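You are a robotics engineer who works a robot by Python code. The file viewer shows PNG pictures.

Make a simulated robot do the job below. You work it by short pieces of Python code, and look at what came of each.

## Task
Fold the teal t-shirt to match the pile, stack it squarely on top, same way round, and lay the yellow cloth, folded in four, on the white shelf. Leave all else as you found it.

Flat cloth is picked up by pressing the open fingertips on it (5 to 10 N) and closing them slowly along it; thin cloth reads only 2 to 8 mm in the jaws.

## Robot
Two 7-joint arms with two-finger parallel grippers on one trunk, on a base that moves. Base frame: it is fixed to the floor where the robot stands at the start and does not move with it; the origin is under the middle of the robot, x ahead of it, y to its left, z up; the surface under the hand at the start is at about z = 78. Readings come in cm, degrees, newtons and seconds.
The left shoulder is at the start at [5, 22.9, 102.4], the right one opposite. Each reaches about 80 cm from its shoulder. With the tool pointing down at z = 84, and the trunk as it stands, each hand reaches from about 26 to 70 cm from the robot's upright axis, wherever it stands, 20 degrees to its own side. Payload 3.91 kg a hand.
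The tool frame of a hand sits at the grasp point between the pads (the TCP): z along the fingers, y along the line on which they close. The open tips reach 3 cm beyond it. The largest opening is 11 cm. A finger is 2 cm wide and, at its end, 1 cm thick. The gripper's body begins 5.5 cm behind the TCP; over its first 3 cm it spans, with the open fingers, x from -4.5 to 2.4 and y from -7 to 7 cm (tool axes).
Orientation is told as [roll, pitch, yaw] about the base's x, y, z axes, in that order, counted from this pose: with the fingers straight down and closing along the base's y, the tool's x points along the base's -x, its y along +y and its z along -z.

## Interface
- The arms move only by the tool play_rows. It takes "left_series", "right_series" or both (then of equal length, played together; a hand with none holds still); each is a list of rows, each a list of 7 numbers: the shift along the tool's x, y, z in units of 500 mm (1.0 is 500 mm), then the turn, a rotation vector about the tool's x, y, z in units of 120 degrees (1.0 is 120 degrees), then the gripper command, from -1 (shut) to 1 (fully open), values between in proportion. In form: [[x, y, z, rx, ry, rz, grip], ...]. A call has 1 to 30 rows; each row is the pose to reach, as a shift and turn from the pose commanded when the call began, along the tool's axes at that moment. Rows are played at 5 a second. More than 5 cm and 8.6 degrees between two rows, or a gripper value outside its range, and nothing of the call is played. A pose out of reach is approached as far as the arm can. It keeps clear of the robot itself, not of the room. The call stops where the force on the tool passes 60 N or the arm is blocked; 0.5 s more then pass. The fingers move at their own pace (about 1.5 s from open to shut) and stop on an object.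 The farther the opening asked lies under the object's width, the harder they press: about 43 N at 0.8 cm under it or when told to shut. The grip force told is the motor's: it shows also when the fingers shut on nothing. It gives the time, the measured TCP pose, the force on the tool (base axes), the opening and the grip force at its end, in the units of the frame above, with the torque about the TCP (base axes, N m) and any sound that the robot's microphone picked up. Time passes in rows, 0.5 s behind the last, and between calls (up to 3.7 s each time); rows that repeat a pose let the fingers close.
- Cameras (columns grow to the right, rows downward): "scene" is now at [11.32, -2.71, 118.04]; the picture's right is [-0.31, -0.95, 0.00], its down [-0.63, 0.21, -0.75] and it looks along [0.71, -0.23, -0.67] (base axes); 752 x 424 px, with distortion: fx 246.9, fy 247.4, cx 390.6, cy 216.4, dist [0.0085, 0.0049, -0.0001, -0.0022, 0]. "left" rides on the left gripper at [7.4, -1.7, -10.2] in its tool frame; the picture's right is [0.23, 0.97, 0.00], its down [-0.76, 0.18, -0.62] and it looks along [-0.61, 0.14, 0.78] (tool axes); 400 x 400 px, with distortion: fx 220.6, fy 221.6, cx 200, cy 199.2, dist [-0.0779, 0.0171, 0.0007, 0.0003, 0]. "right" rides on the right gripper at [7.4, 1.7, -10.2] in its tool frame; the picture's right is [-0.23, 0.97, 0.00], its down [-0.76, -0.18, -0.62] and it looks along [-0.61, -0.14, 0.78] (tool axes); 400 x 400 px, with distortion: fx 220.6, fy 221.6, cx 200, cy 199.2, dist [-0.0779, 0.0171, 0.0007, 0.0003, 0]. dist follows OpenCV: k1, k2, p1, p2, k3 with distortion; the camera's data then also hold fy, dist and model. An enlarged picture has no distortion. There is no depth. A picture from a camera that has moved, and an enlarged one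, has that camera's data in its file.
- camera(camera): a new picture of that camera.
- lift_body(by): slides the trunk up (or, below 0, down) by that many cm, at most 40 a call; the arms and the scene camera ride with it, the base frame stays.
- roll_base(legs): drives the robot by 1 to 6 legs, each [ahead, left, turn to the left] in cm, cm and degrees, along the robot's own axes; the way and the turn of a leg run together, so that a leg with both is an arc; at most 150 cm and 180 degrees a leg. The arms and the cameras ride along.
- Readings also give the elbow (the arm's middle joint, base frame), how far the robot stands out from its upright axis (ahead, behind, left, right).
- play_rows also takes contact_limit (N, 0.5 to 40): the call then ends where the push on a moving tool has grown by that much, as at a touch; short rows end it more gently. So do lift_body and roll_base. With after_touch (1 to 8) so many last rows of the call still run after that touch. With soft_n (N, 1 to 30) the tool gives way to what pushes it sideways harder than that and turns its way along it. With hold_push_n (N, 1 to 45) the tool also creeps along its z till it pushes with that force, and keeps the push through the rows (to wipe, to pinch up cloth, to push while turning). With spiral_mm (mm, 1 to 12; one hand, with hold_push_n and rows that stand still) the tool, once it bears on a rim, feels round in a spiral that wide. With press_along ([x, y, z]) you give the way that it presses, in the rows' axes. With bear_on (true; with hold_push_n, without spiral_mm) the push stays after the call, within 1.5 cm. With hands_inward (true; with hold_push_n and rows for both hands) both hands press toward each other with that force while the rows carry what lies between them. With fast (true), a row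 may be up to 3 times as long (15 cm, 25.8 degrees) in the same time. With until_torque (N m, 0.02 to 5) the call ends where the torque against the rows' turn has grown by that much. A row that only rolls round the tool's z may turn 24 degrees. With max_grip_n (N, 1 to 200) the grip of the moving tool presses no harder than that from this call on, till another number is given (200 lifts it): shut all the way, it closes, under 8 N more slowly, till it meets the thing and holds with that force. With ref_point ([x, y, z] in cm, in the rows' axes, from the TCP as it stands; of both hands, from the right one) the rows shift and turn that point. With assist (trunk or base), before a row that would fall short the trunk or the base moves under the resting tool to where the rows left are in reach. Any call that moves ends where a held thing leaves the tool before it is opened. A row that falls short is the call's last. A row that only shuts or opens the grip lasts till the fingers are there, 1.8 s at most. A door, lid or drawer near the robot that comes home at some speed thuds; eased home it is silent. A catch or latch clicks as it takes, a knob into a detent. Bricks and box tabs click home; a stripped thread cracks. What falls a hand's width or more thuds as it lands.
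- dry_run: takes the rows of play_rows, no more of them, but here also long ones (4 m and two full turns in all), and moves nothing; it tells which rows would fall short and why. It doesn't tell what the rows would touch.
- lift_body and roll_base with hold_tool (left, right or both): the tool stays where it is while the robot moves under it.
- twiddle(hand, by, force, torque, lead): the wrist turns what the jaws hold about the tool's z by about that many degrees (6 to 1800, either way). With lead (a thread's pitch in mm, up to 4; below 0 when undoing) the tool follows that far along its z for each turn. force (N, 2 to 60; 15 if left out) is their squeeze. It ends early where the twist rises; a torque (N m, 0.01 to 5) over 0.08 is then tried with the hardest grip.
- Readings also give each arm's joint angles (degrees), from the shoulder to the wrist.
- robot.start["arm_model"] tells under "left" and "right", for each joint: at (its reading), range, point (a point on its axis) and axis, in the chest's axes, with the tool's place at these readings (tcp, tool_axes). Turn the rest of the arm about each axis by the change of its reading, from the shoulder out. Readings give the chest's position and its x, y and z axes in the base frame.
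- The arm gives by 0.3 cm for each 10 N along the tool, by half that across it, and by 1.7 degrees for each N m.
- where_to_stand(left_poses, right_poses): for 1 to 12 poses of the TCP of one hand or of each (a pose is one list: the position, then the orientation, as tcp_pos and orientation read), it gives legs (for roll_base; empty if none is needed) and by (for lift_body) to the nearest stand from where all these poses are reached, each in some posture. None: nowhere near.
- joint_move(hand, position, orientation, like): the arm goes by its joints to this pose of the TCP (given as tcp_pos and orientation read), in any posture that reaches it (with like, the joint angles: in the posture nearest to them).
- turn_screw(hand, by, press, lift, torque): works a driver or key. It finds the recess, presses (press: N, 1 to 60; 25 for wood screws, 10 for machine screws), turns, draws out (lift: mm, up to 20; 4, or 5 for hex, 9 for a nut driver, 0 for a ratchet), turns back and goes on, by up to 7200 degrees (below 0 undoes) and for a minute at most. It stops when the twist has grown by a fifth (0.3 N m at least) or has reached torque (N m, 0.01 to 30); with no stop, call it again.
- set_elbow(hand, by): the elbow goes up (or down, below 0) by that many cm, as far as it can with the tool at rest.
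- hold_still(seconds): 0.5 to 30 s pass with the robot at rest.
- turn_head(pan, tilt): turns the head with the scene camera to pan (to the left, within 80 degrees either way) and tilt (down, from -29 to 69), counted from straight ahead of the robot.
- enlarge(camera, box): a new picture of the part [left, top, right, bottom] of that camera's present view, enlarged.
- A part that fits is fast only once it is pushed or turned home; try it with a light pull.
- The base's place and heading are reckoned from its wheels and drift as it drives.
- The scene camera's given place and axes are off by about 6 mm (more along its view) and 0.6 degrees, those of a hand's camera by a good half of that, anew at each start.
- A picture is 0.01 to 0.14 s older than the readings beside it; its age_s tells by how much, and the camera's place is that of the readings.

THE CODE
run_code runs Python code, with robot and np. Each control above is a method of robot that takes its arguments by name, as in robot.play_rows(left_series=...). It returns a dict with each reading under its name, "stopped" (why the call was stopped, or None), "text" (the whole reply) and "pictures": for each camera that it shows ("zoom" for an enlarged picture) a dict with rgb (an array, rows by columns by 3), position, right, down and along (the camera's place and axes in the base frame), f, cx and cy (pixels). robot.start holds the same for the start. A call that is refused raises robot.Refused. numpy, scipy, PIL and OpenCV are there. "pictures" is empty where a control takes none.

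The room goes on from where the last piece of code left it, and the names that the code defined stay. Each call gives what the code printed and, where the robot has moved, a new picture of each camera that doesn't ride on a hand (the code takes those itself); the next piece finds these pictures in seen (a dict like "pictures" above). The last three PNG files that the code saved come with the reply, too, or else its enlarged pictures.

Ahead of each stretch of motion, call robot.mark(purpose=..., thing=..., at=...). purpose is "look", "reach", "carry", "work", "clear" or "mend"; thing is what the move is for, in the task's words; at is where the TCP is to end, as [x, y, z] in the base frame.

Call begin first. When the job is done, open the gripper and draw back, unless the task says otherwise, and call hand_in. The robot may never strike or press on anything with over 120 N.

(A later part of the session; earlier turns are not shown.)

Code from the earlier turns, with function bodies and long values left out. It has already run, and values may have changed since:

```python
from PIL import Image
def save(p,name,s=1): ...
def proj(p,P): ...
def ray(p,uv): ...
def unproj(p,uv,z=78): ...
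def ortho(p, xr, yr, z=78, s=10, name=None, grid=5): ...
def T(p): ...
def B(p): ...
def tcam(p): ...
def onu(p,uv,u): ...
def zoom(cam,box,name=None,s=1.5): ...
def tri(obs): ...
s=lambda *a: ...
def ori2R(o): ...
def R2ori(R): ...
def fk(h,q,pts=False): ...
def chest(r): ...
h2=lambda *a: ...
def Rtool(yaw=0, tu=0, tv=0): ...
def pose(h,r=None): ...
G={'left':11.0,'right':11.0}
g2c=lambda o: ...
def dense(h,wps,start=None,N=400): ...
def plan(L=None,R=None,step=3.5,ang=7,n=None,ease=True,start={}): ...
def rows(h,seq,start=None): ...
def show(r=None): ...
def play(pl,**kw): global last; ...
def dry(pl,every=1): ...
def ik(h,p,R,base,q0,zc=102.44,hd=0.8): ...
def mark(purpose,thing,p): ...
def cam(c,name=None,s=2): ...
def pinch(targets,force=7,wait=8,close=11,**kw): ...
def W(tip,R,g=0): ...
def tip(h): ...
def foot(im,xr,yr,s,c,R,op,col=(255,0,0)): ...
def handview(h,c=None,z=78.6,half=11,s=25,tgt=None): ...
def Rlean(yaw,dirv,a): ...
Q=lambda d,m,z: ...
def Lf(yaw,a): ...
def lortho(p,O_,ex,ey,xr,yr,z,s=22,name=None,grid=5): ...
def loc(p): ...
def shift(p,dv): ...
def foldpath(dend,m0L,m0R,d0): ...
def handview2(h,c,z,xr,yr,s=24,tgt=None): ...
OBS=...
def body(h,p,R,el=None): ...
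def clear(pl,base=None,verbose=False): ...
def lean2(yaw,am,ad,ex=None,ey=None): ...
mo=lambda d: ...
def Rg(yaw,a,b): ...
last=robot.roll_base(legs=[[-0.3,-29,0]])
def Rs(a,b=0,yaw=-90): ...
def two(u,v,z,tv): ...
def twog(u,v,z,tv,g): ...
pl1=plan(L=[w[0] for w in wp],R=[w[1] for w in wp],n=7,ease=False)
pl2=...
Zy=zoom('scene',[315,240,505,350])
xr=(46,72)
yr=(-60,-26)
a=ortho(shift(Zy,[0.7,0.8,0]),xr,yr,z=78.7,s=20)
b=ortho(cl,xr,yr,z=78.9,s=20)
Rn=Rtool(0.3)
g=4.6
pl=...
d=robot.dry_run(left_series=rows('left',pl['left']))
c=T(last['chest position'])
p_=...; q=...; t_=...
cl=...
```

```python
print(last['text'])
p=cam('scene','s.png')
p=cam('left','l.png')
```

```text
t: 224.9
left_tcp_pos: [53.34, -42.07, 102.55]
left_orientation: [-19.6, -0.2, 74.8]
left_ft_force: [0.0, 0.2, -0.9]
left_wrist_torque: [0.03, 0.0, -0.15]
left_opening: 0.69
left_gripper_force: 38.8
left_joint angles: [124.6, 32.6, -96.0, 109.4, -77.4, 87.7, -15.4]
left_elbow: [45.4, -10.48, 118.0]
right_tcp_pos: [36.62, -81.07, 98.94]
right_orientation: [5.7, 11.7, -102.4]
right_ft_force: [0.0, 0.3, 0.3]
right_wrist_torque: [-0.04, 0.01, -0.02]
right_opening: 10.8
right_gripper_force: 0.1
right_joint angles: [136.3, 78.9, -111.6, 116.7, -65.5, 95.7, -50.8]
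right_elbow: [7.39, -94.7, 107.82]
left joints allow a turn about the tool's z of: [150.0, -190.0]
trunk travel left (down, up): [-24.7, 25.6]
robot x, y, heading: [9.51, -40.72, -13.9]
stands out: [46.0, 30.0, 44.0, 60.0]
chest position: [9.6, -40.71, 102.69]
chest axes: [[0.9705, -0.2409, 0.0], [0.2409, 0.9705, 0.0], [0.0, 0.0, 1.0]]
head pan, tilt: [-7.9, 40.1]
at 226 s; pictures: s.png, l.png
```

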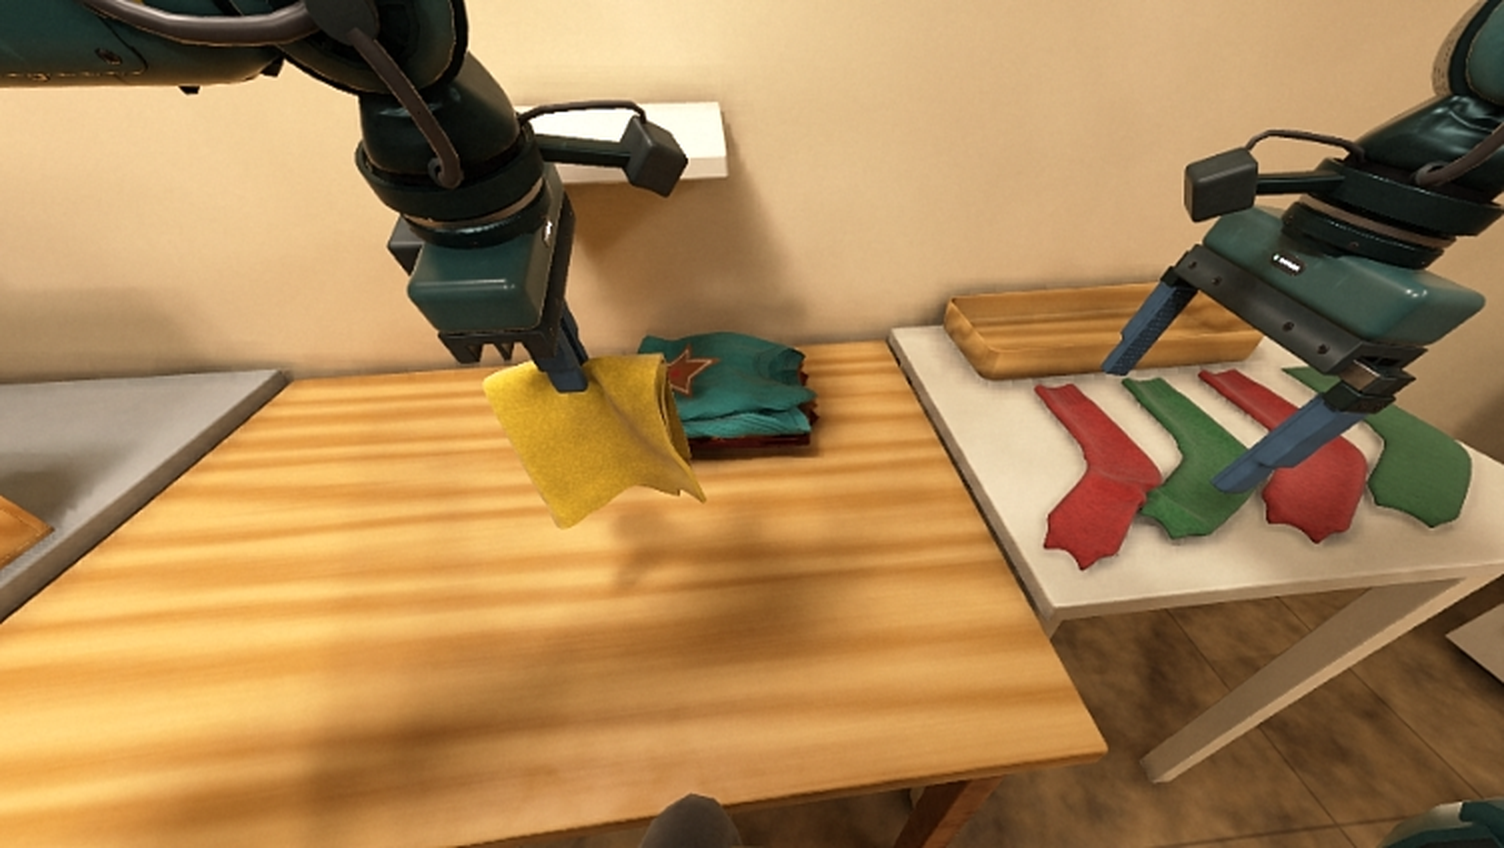

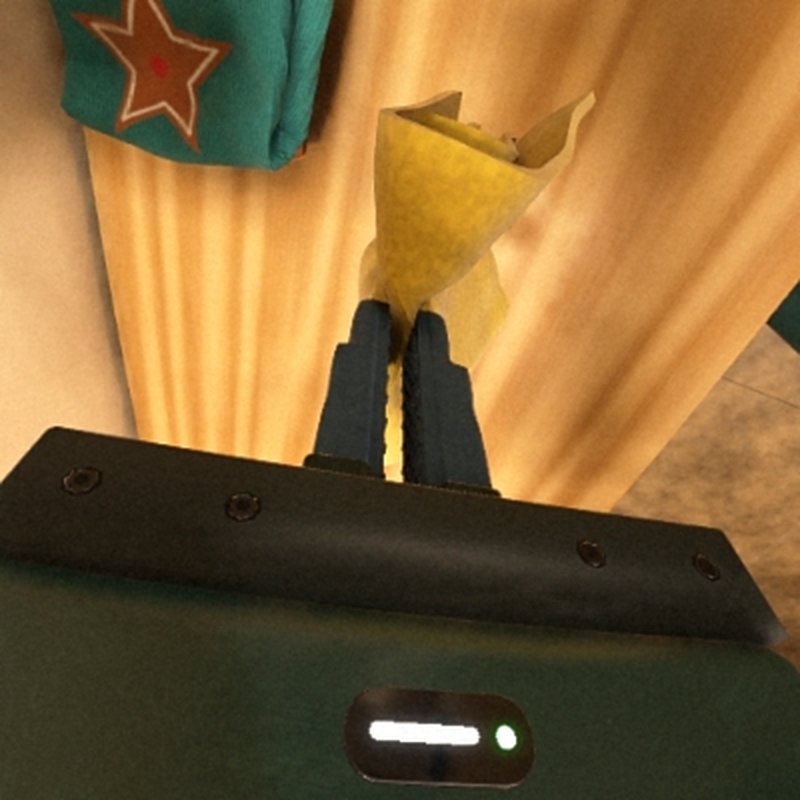

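```python
mark('carry','yellow cloth',[79.2,-26,114.6])
last=robot.lift_body(by=24.5);show()
ps=cam('scene','s.png')
pl_=cam('left','l.png')
print(OBS)
```

```text
t 229.9 stopped None
left p [ 62.47 -26.57 126.9 ] z [ 0.34  0.01 -0.94] y [-0.94 -0.   -0.34] F [-0.2 -0.1 -0.9] open 0.69 gf 38.6 elb [ 47.   2. 143.] q [124.7, 32.5, -96.4, 109.9, -77.7, 87.2, -14.8]
right p [ 56.75 -68.52 123.34] z [ 0.09  0.21 -0.97] y [0.99 0.03 0.1 ] F [-0.1  0.3  0.2] open 10.8 gf 0.0 elb [ 32. -89. 133.] q [138.4, 78.8, -114.4, 116.8, -65.4, 95.0, -51.1]
chest [ 20.  -36.7 127.3] [9.51, -40.72, -13.9]
{'shelf': (array([ 74.5, -38.6, 108.6]), array([104. , -13.5, 111. ])), 'br1': (array([ 88. , -19. , 102.5]), array([104, -16, 109])), 'br2': (array([ 92. , -36.5, 102.5]), array([104. , -33.5, 109. ])), 'box': (array([51. , 28.2, 78. ]), array([73, 68, 88])), 'lid': (array([72. , 28.2, 88. ]), array([ 80,  68, 108])), 'wall': (array([ 102, -200,    0]), array([120, 200, 200])), 'table': (array([ 42, -64,  74]), array([102. ,  26.5,  78.1])), 'wtab': (array([  49, -130,   60]), array([102, -63,  81])), 'tray': (array([  82, -110,   80]), array([102, -70,  87])), 'pile': (array([ 75, -47,  78]), array([ 96. , -24. ,  86.5])), 'br2a': (array([ 84. , -36.5, 106. ]), array([ 92. , -33.5, 109. ]))}
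at 230 s; pictures: scene, s.png, l.png
```

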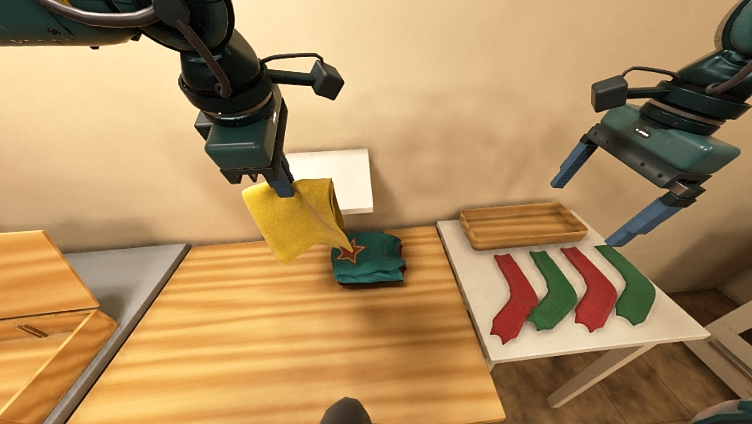

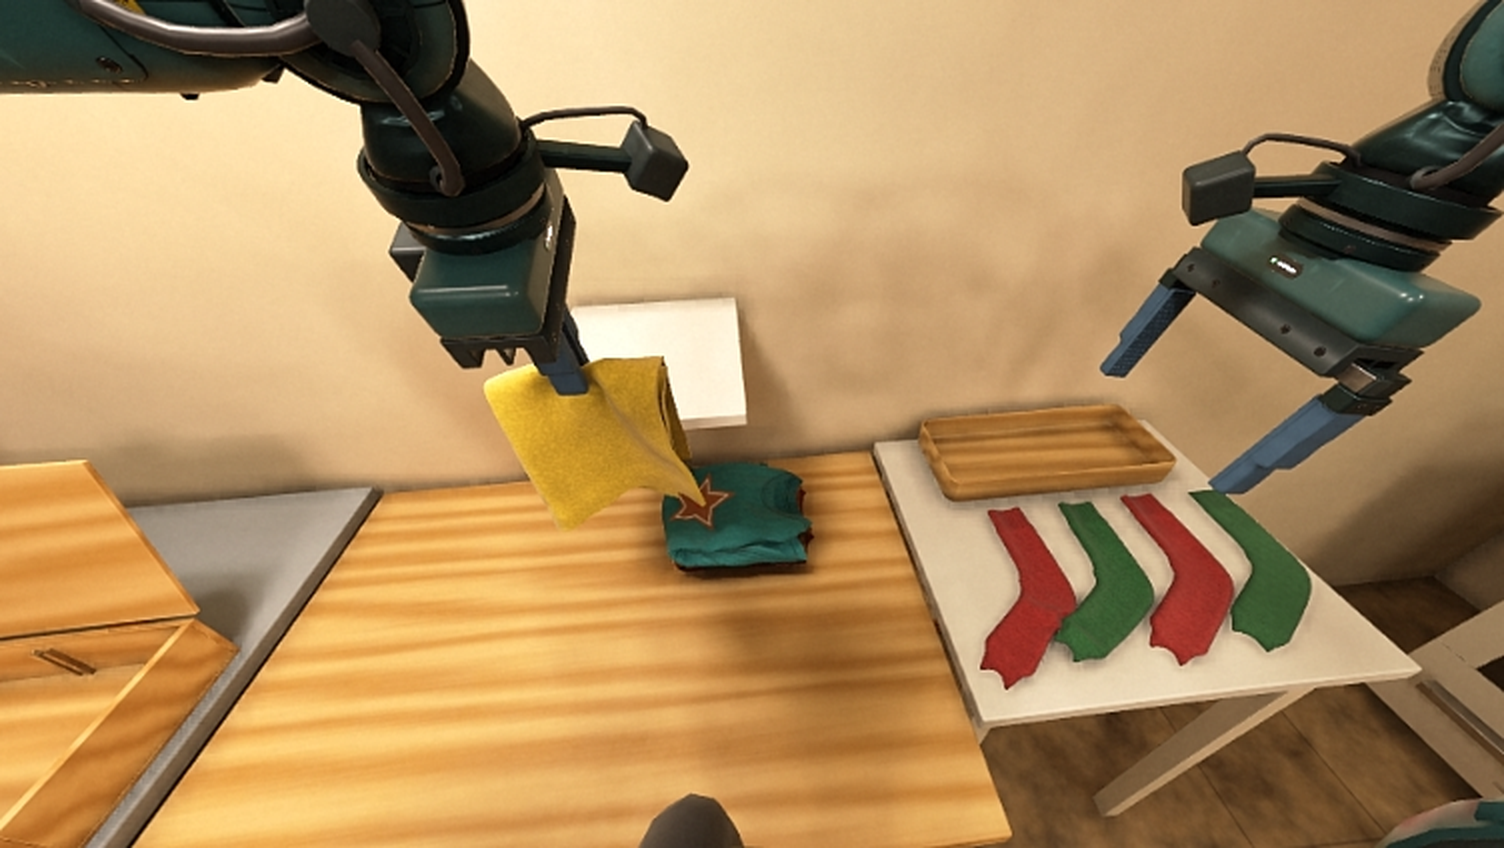

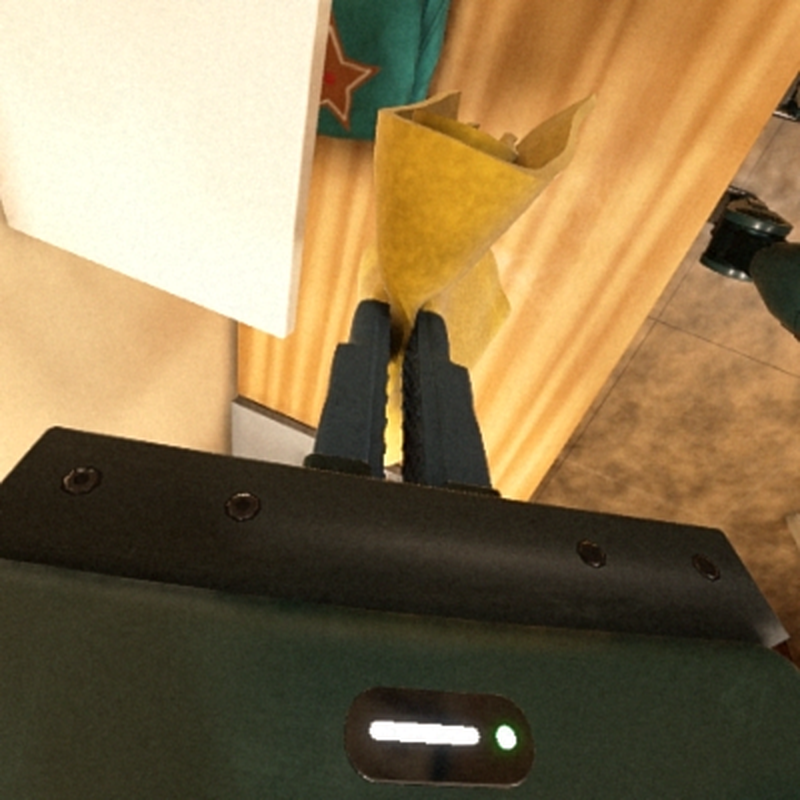

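```python
print('near R',tri([(ps,h2(706,503)),(pl_,h2(592,96))]))
print('far R',tri([(ps,h2(690,458)),(pl_,h2(460,92))]))
print('L bot',tri([(ps,h2(565,528)),(pl_,h2(510,305))]))
print('top R',tri([(ps,h2(662,356)),(pl_,h2(380,110))]))
print(unproj(ps,[h2(745,415),h2(735,298)],110.5))
print(unproj(pl_,[h2(286,335),h2(318,0),h2(8,228)],110.5))
path=[W((80,-26,124.5),Rtool(90,0,30),0),W((94,-26,123.8),Rtool(90,0,38),0)]
pl1=plan(L=path,step=3.2);clear(pl1)
print(len(pl1['left']),robot.dry_run(left_series=rows('left',pl1['left']))['text'])
```

```text
near R (array([ 60.39, -34.66, 111.81]), [0.03, 0.03])
far R (array([ 66.5 , -33.18, 111.49]), [0.08, 0.08])
L bot (array([ 60.15, -23.06, 110.46]), [0.19, 0.19])
top R (array([ 66.12, -32.42, 122.8 ]), [0.14, 0.14])
[[ 73.68624056 -38.62965668 110.5       ]
 [102.51060667 -38.83068254 110.5       ]]
[[ 75.3118959  -14.57113494 110.5       ]
 [ 75.41392768 -35.47731373 110.5       ]
 [105.89375946 -13.80456075 110.5       ]]
left ikerr 0.0 {'wall': (7.7, 11)} q [ 107.    5. -101.   38.  -93.   66.  -56.] el [ 54. -12. 136.]
12 every row is in reach
at 230 s; pictures: scene
```

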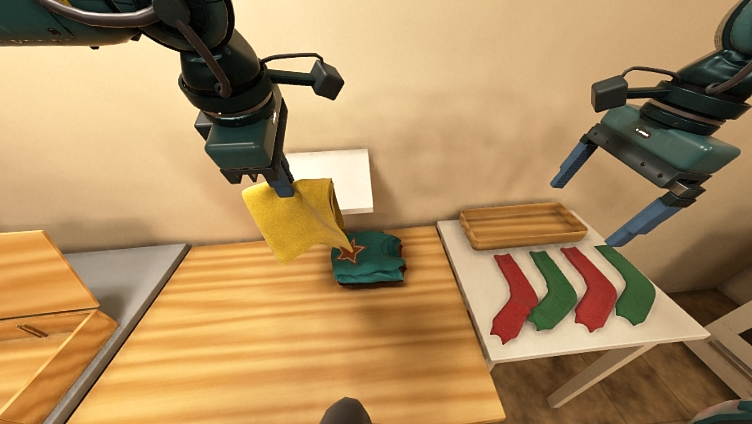

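```python
path=[W((72,-26,126.6),Rtool(90,0,25),0),W((84,-25.6,126.8),Rtool(90,0,33),0),W((95,-25.4,125.3),Rtool(90,0,41),0)]
pl1=plan(L=path,step=3.0);clear(pl1)
d=robot.dry_run(left_series=rows('left',pl1['left']))['text'];print(len(pl1['left']),d)
if 'every row' in d:
    play(pl1)
    ps=cam('scene');z=zoom('scene',[250,80,430,240],'z.png')
    pl_=cam('left','l.png')
```

```text
left ikerr 0.0 {'wall': (7.3, 12)} q [ 108.    5. -101.   37.  -94.   64.  -57.] el [ 54. -12. 137.]
13 every row is in reach
t 233.5 stopped None
left p [ 93.01 -25.46 127.61] z [ 0.65 -0.   -0.76] y [-0.76 -0.   -0.65] F [-0.5  0.1 -0.7] open 0.68 gf 37.3 elb [ 54. -12. 136.] q [107.6, 4.9, -99.2, 36.4, -94.7, 64.4, -56.8]
right p [ 56.78 -68.56 123.41] z [ 0.09  0.21 -0.97] y [0.99 0.03 0.1 ] F [-0.2  0.1  0. ] open 10.8 gf 0.0 elb [ 32. -89. 133.] q [138.6, 78.7, -114.2, 116.6, -65.3, 95.2, -51.1]
chest [ 20.  -36.8 127.2] [9.51, -40.72, -13.9]
["left joints allow a turn about the tool's z of: [110.0, -230.0]"]
at 234 s; pictures: scene, z.png, l.png
```

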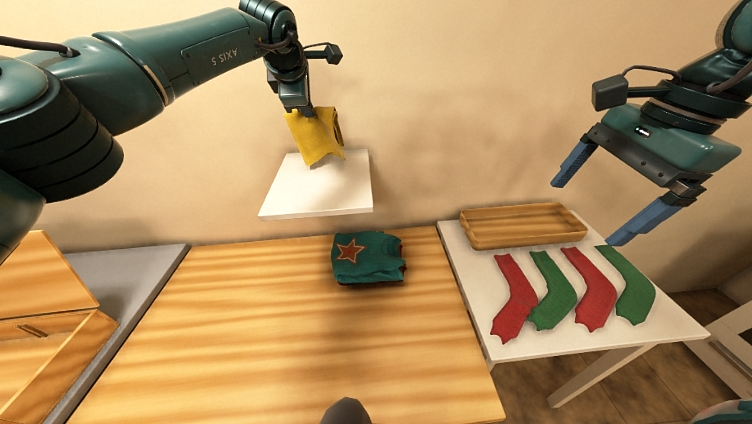

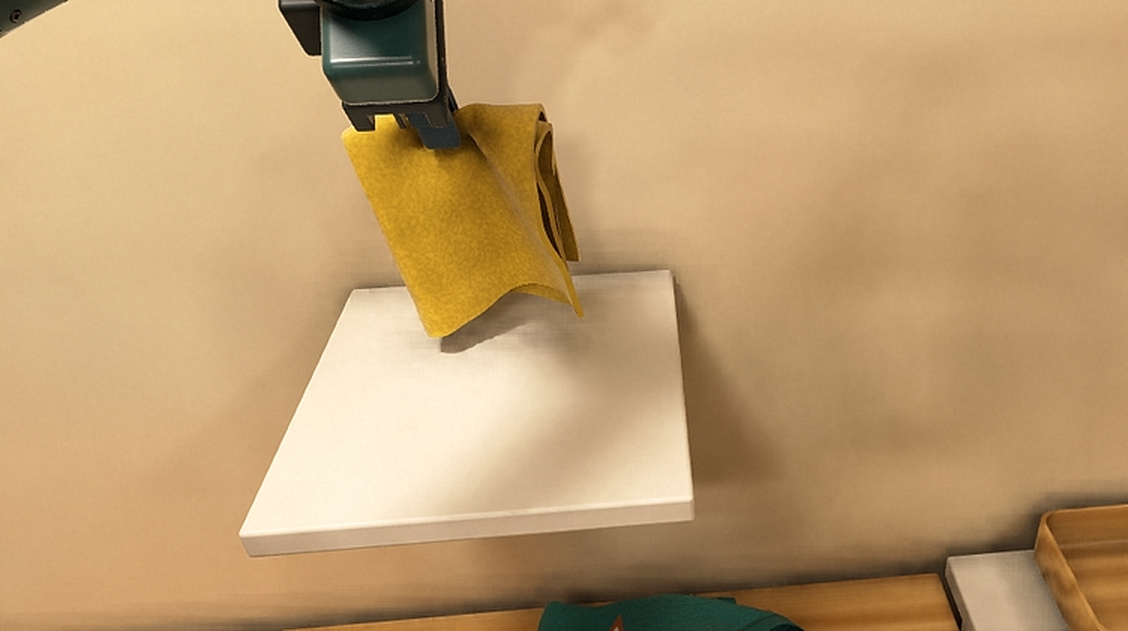

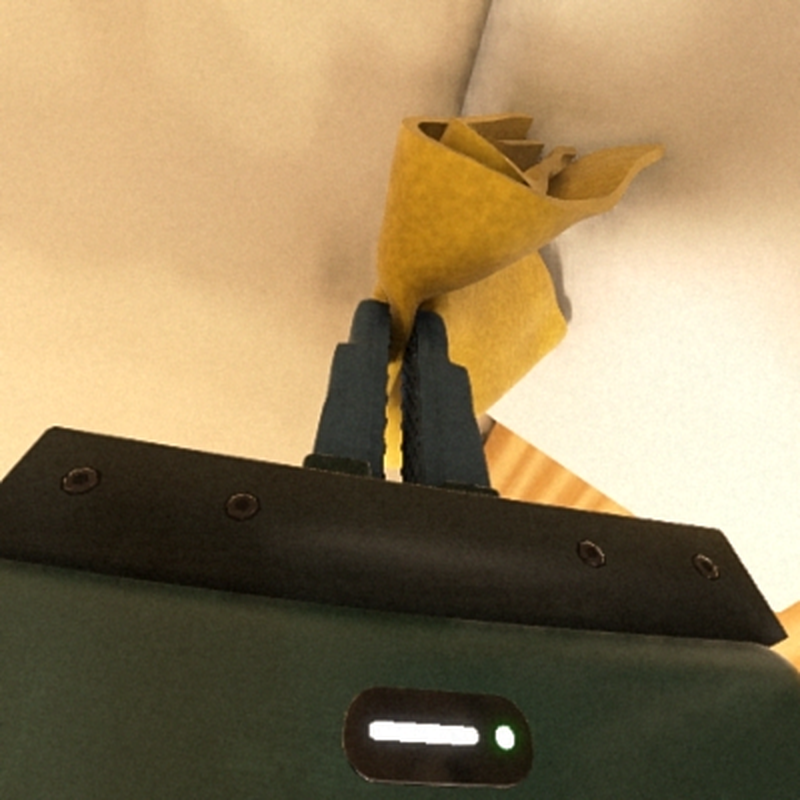

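```python
print('near R',tri([(z,s(582,317)),(pl_,h2(662,150))]))
print('L bot',tri([(z,s(436,338)),(pl_,h2(566,325))]))
print('far R',tri([(z,s(580,261)),(pl_,h2(530,118))]))
print('top R',tri([(z,s(541,104)),(pl_,h2(405,121))]))
print(unproj(z,[s(240,537),s(692,497),s(670,270),s(354,290)],110.5))
print(unproj(pl_,[h2(488,414),h2(640,512),h2(492,0),h2(462,112)],110.5))
print(tri([(z,s(354,290)),(pl_,h2(488,414))]))
z2=zoom('left',[170,30,370,230],'l2.png')
```

```text
near R (array([ 92.61, -32.53, 112.11]), [0.01, 0.01])
L bot (array([ 93.2 , -22.62, 110.82]), [0.05, 0.05])
far R (array([ 98.77, -32.22, 113.33]), [0.15, 0.15])
top R (array([ 97.37, -31.33, 124.41]), [0.03, 0.03])
[[ 73.40422222 -15.25465555 110.5       ]
 [ 74.10178048 -38.73384778 110.5       ]
 [102.71072794 -38.76657218 110.5       ]
 [101.98316098 -15.37099898 110.5       ]]
[[ 95.3428928  -13.77367083 110.5       ]
 [ 83.53109998 -14.22803019 110.5       ]
 [104.55025747 -36.6924711  110.5       ]
 [104.50461066 -31.20226051 110.5       ]]
(array([ 94.03, -17.45, 114.54]), [0.57, 0.57])
at 235 s; pictures: l2.png
```

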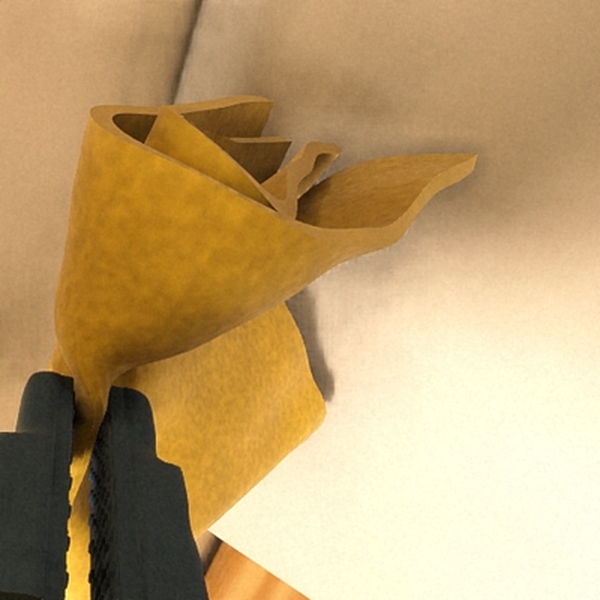

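```python
path=[W((93.3,-25.3,124.2),Rtool(90,0,42),0),W((90.5,-25.2,123.2),Rtool(90,0,43),0),W((87.3,-25.1,121.7),Rtool(90,0,44),0)]
pl1=plan(L=path,step=1.3);clear(pl1)
d=robot.dry_run(left_series=rows('left',pl1['left']))['text'];print(len(pl1['left']),d)
if 'every row' in d:
    play(pl1)
    z=zoom('scene',[250,100,400,230],'z.png')
    pl_=cam('left','l.png')
```

```text
left ikerr 0.0 {'wall': (7.8, 0)} q [ 112.   23. -105.   78. -107.   63.  -29.] el [ 52.  -3. 138.]
9 every row is in reach
t 236.6 stopped None
left p [ 85.22 -25.07 123.88] z [ 0.69 -0.   -0.72] y [-0.72 -0.   -0.69] F [-0.1  0.2 -0.5] open 0.68 gf 37.8 elb [ 52.  -3. 138.] q [112.4, 22.4, -106.1, 77.6, -105.5, 62.0, -29.2]
right p [ 56.77 -68.55 123.42] z [ 0.09  0.21 -0.97] y [0.99 0.03 0.1 ] F [-0.2  0.4  0.1] open 10.8 gf 0.0 elb [ 32. -89. 133.] q [138.5, 78.7, -114.3, 116.7, -65.4, 95.2, -51.1]
chest [ 20.  -36.7 127.3] [9.51, -40.72, -13.9]
["left joints allow a turn about the tool's z of: [140.0, -210.0]"]
at 237 s; pictures: scene, z.png, l.png
```

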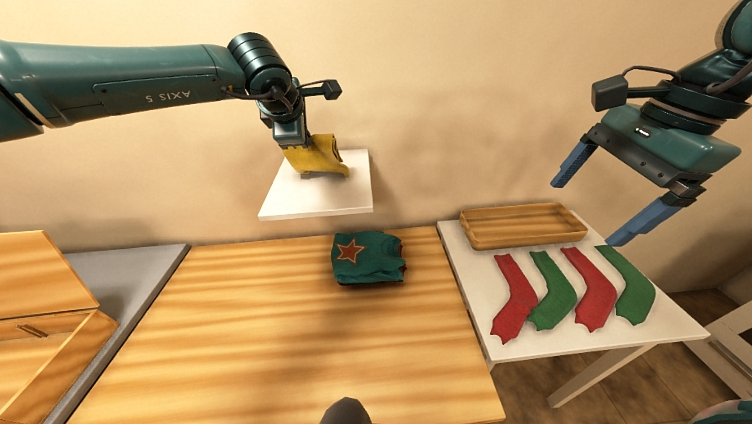

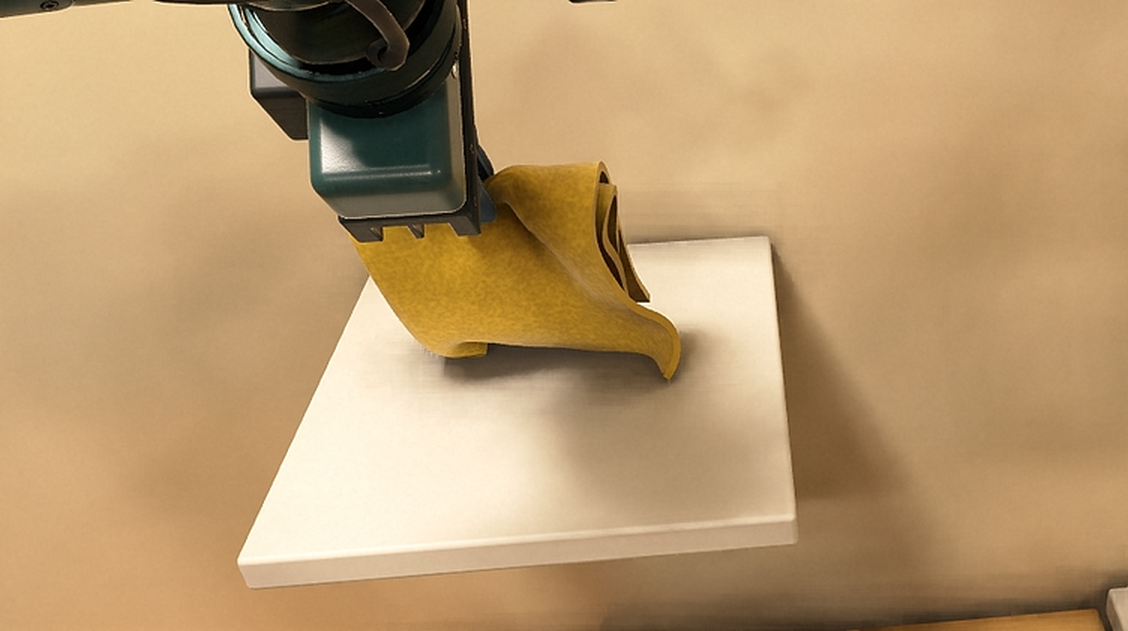

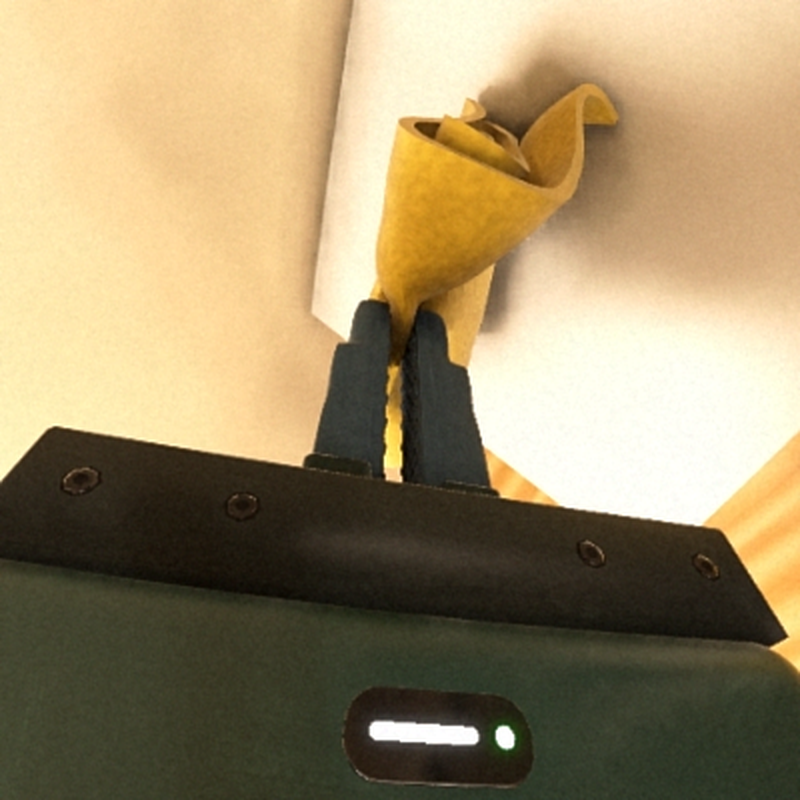

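```python
print('near R',tri([(z,s(668,379)),(pl_,h2(615,122))]))
print('bow',tri([(z,s(679,335)),(pl_,h2(590,85))]))
print('far R',tri([(z,s(649,300)),(pl_,h2(468,98))]))
print('L',unproj(z,[s(487,352),s(450,357)],110.8))
z2=zoom('left',[170,20,340,190],'l2.png')
z3=zoom('scene',[280,125,360,190],'z.png')
```

```text
near R (array([ 87.79, -32.7 , 109.61]), [0.12, 0.12])
bow (array([ 88.63, -33.57, 111.73]), [0.04, 0.04])
far R (array([ 95.31, -31.69, 110.38]), [0.01, 0.01])
L [[ 89.65835424 -23.43764968 110.8       ]
 [ 89.35405437 -21.5770047  110.8       ]]
at 237 s; pictures: l2.png, z.png
```

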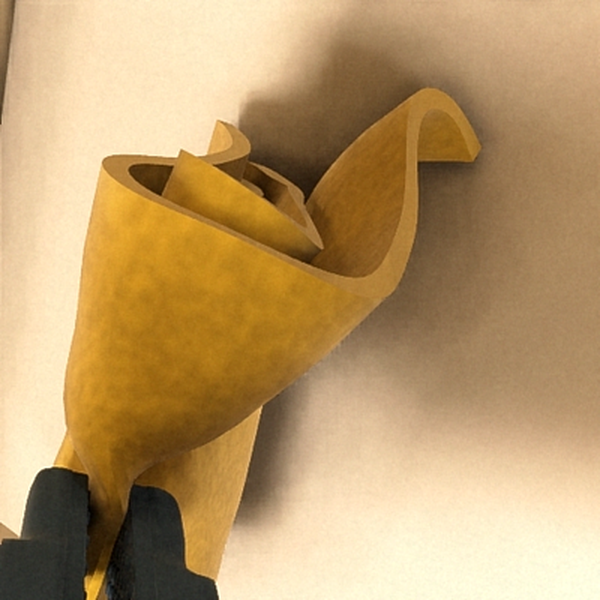

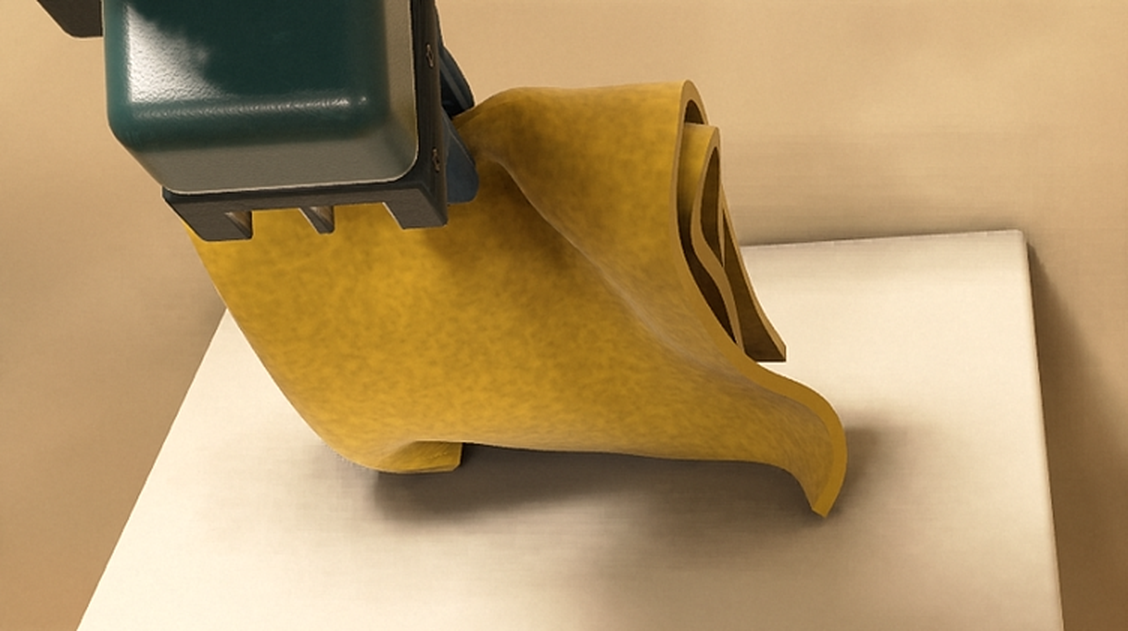

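```python
path=[W((88.3,-25.1,124.6),Rtool(90,0,45),0),W((92.5,-25.2,126.0),Rtool(90,0,47),0),W((96.6,-25.3,125.4),Rtool(90,0,49),0),W((97.3,-25.3,124.0),Rtool(90,0,50),0),W((96.6,-25.3,122.9),Rtool(90,0,50),0),W((94,-25.2,122.5),Rtool(90,0,50),0),W((89.5,-25.0,122.1),Rtool(90,0,49),0)]
pl1=plan(L=path,step=1.4);clear(pl1)
d=robot.dry_run(left_series=rows('left',pl1['left']))['text'];print(len(pl1['left']),d)
if 'every row' in d:
    mark('mend','yellow cloth',path[-1][0])
    play(pl1)
    z=zoom('scene',[280,120,370,190],'z.png')
    pl_=cam('left','l.png')
```

```text
left ikerr 0.0 {'wall': (6.8, 9)} q [ 112.   21. -107.   76. -111.   58.  -27.] el [ 52.  -4. 138.]
18 every row is in reach
t 240.9 stopped None
left p [ 87.26 -24.94 124.11] z [ 0.76  0.   -0.65] y [-0.65  0.   -0.76] F [-0.3 -0.2 -0.9] open 0.68 gf 37.1 elb [ 52.  -4. 138.] q [111.9, 21.3, -107.9, 75.7, -110.7, 57.7, -26.8]
right p [ 56.78 -68.54 123.42] z [ 0.09  0.21 -0.97] y [0.99 0.03 0.1 ] F [-0.4  0.3  0.1] open 10.8 gf 0.1 elb [ 32. -89. 133.] q [138.5, 78.7, -114.3, 116.7, -65.4, 95.1, -51.1]
chest [ 20.  -36.7 127.3] [9.51, -40.72, -13.9]
["left joints allow a turn about the tool's z of: [150.0, -230.0]"]
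at 241 s; pictures: scene, z.png, l.png
```

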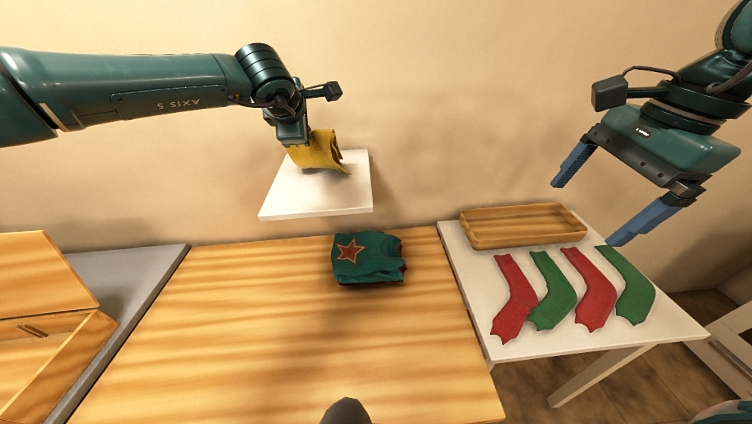

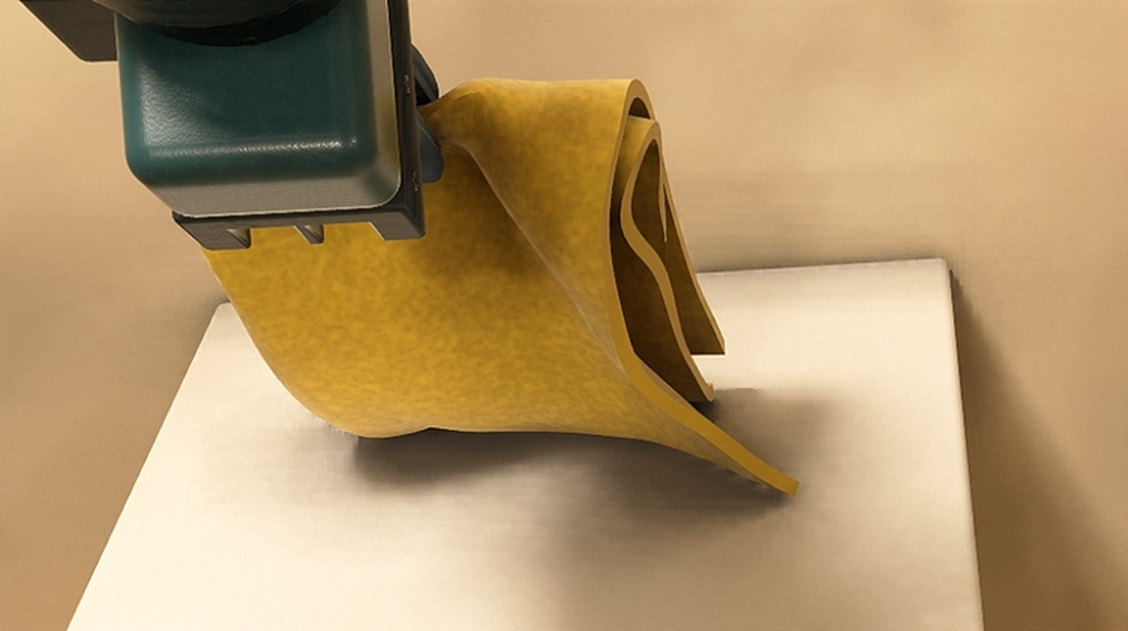

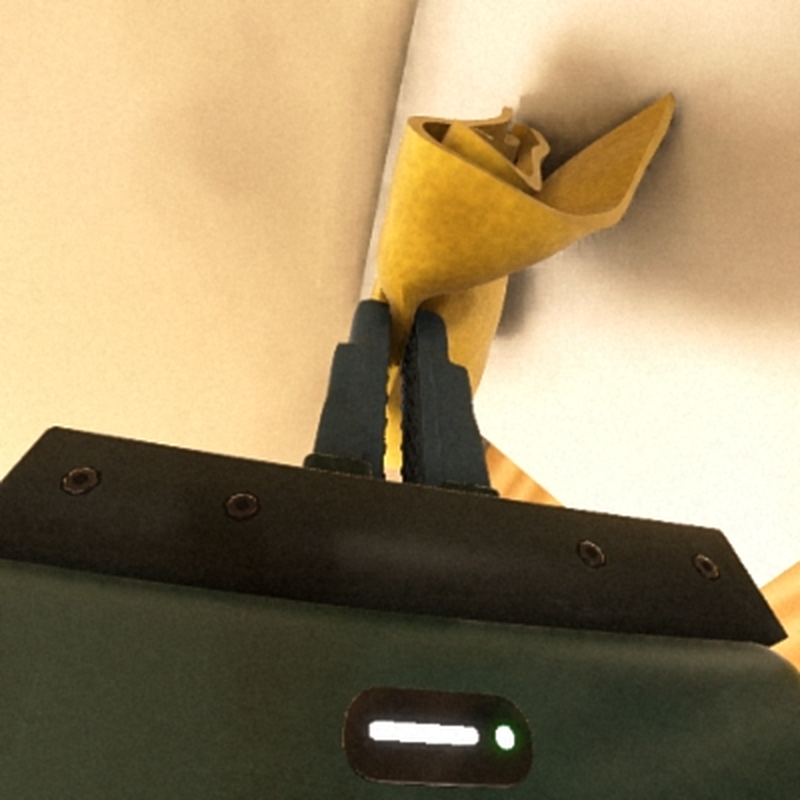

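```python
print('near R',tri([(z,s(796,490)),(pl_,h2(673,95))]))
print('bend',tri([(z,s(622,365)),(pl_,h2(618,218))]))
print('far R',tri([(z,s(724,352)),(pl_,h2(507,108))]))
print('top R',tri([(z,s(636,80)),(pl_,h2(410,118))]))
print('2nd',unproj(z,[s(712,400)],110.3),'L',unproj(z,[s(370,436)],110.5))
z2=zoom('left',[170,20,350,200],'l2.png')
```

```text
near R (array([ 89.38, -33.87, 109.74]), [0.01, 0.01])
bend (array([ 87.12, -29.74, 115.15]), [0.09, 0.09])
far R (array([ 96.75, -31.6 , 110.51]), [0.05, 0.05])
top R (array([ 92.9 , -30.74, 120.59]), [0.09, 0.09])
2nd [[ 94.05991736 -31.34493759 110.3       ]] L [[ 92.61930154 -21.43474144 110.5       ]]
at 241 s; pictures: l2.png
```

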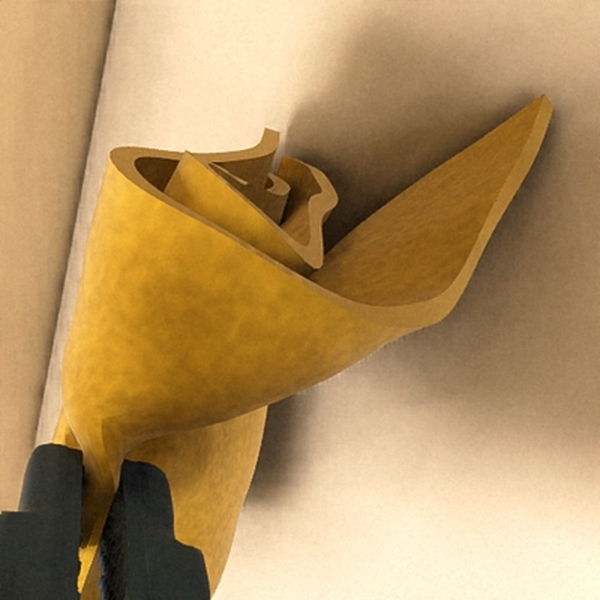

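```python
path=[W((85.5,-24.7,121.0),Rtool(90,0,48),0),W((82.2,-24.5,118.0),Rtool(90,0,47),0),W((79.9,-24.4,114.6),Rtool(90,0,46),0),W((78.9,-24.4,112.3),Rtool(90,0,45),0)]
pl1=plan(L=path,step=1.6);clear(pl1)
d=robot.dry_run(left_series=rows('left',pl1['left']))['text'];print(len(pl1['left']),d)
if 'every row' in d:
    mark('carry','yellow cloth',path[-1][0])
    play(pl1)
    z=zoom('scene',[250,130,390,230],'z.png')
    pl_=cam('left','l.png')
```

```text
left ikerr 0.0 {'shelf': (6.3, 11)} q [ 109.   31. -113.  105. -124.   62.   -5.] el [ 50.   1. 136.]
12 every row is in reach
t 244.2 stopped None
left p [ 76.8  -24.47 114.64] z [ 0.72 -0.   -0.7 ] y [-0.7   0.   -0.72] F [0.4 0.5 4. ] open 0.68 gf 38.0 elb [ 50.   1. 136.] q [109.5, 31.4, -113.1, 105.3, -125.0, 62.6, -3.9]
right p [ 56.73 -68.55 123.42] z [ 0.09  0.21 -0.97] y [0.99 0.03 0.1 ] F [-0.2  0.   0. ] open 10.8 gf 0.0 elb [ 32. -89. 133.] q [138.5, 78.7, -114.3, 116.7, -65.4, 95.2, -51.1]
chest [ 19.9 -36.7 127.3] [9.52, -40.72, -13.9]
["left joints allow a turn about the tool's z of: [180.0, -220.0]"]
at 244 s; pictures: scene, z.png, l.png
```

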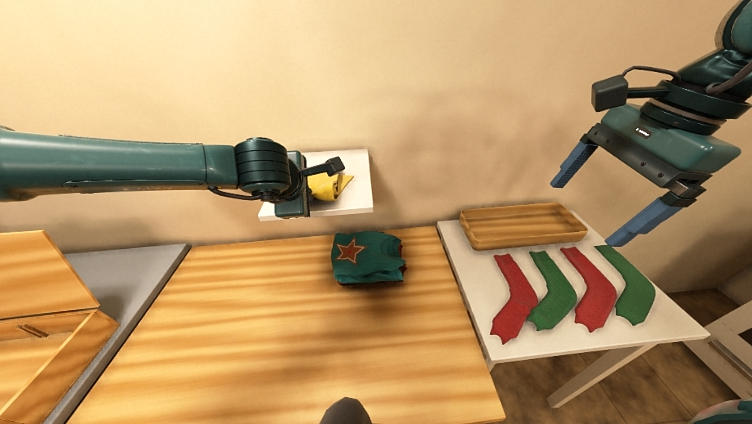

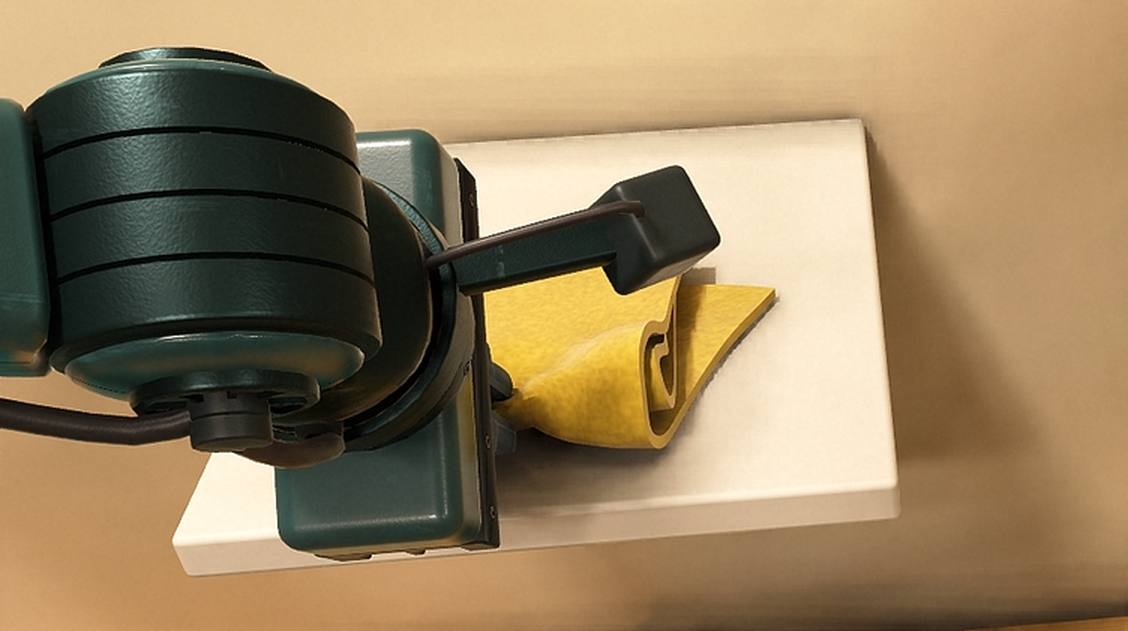

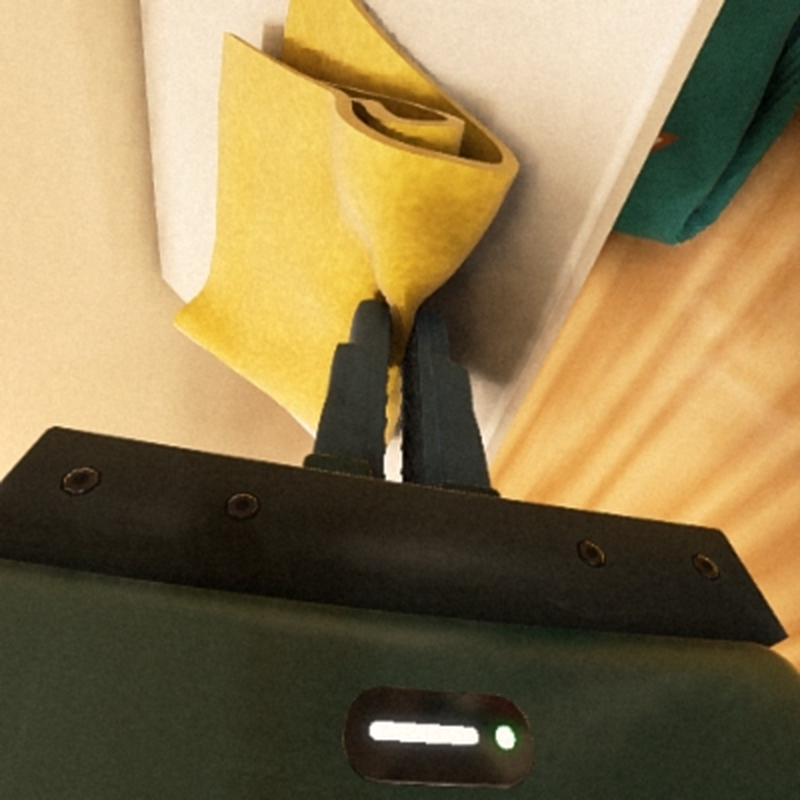

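```python
p0=tip('left');R=Rtool(90,0,45);print(p0)
path=[W(p0+[0.2,0,0.7],R,1.6),W(p0+[0.3,0,1.3],R,2.6),W(p0+[0.2,0,1.5],R,3.0),W(p0+[-1.2,0,2.2],R,3.0),W(p0+[-3.0,0,4.0],Rtool(90,0,42),3.0),W(p0+[-5.5,0,9.5],Rtool(90,0,32),3.0)]
pl1=plan(L=path,step=1.2);clear(pl1)
for w in pl1['left']: print((w[0]+3*w[1][:,2]).round(1),round(w[2],1))
d=robot.dry_run(left_series=rows('left',pl1['left']))['text'];print(len(pl1['left']),d)
```

```text
[ 78.95386531 -24.47215462 112.55226479]
left ikerr 0.0 {'shelf': (6.6, 0)} q [ 121.   33. -104.  103.  -94.   76.  -21.] el [ 48.   2. 141.]
[ 79.1 -24.5 112.8] 0.7
[ 79.2 -24.5 113.6] 2.2
[ 78.9 -24.5 114.2] 3.0
[ 77.8 -24.5 114.7] 3.0
[ 77.  -24.5 115.4] 3.0
[ 76.2 -24.5 116.2] 3.0
[ 75.6 -24.5 117. ] 3.0
[ 75.1 -24.5 117.9] 3.0
[ 74.6 -24.5 118.9] 3.0
[ 74.1 -24.5 119.8] 3.0
[ 73.7 -24.5 120.9] 3.0
[ 73.5 -24.5 121.7] 3.0
[ 73.5 -24.5 122.1] 3.0
13 every row is in reach
at 244 s; pictures: scene
```

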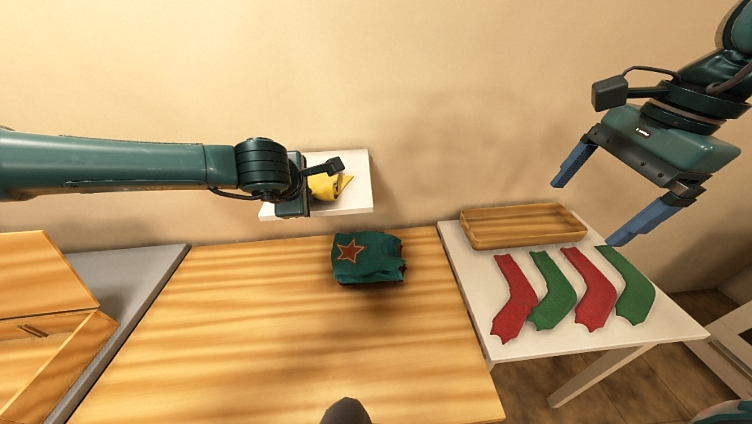

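```python
pre=[W(p0+[0.05,0,0.25],R,1.0),W(p0+[0.1,0,0.55],R,1.6),W(p0+[0.2,0,0.9],R,2.2),W(p0+[0.2,0,1.3],R,2.8)]
path=[W(p0+[-1.2,0,2.0],R,3.0),W(p0+[-2.8,0,4.0],Rtool(90,0,42),3.0),W(p0+[-3.0,0,11.5],Rtool(90,0,25),3.0)]
g=G['left'];G['left']=2.8
pl1=plan(L=path,step=1.8,start={'left':pre[-1][:2]});G['left']=g
pl1['left']=pre+pl1['left'];clear(pl1)
d=robot.dry_run(left_series=rows('left',pl1['left']))['text'];print(len(pl1['left']),d)
if 'every row' in d:
    mark('clear','yellow cloth',path[-1][0])
    play(pl1)
    z=zoom('scene',[250,130,390,230],'z.png')
    pl_=cam('left','l.png')
```

```text
left ikerr 0.0 {'shelf': (6.7, 0)} q [ 119.   28. -101.   88.  -85.   81.  -32.] el [ 49.  -0. 141.]
13 every row is in reach
t 247.4 stopped None
left p [ 74.86 -24.43 126.54] z [ 0.41 -0.   -0.91] y [-0.91 -0.   -0.41] F [-0.3  0.  -0.8] open 2.83 gf 0.1 elb [ 49.  -0. 141.] q [120.0, 27.5, -102.2, 87.1, -84.0, 80.2, -32.7]
right p [ 56.75 -68.54 123.44] z [ 0.09  0.21 -0.97] y [0.99 0.03 0.1 ] F [-0.3  0.   0.1] open 10.8 gf 0.0 elb [ 32. -89. 133.] q [138.7, 78.7, -114.2, 116.6, -65.2, 95.4, -51.0]
chest [ 20.  -36.7 127.2] [9.51, -40.72, -13.9]
["left joints allow a turn about the tool's z of: [140.0, -220.0]"]
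at 247 s; pictures: scene, z.png, l.png
```

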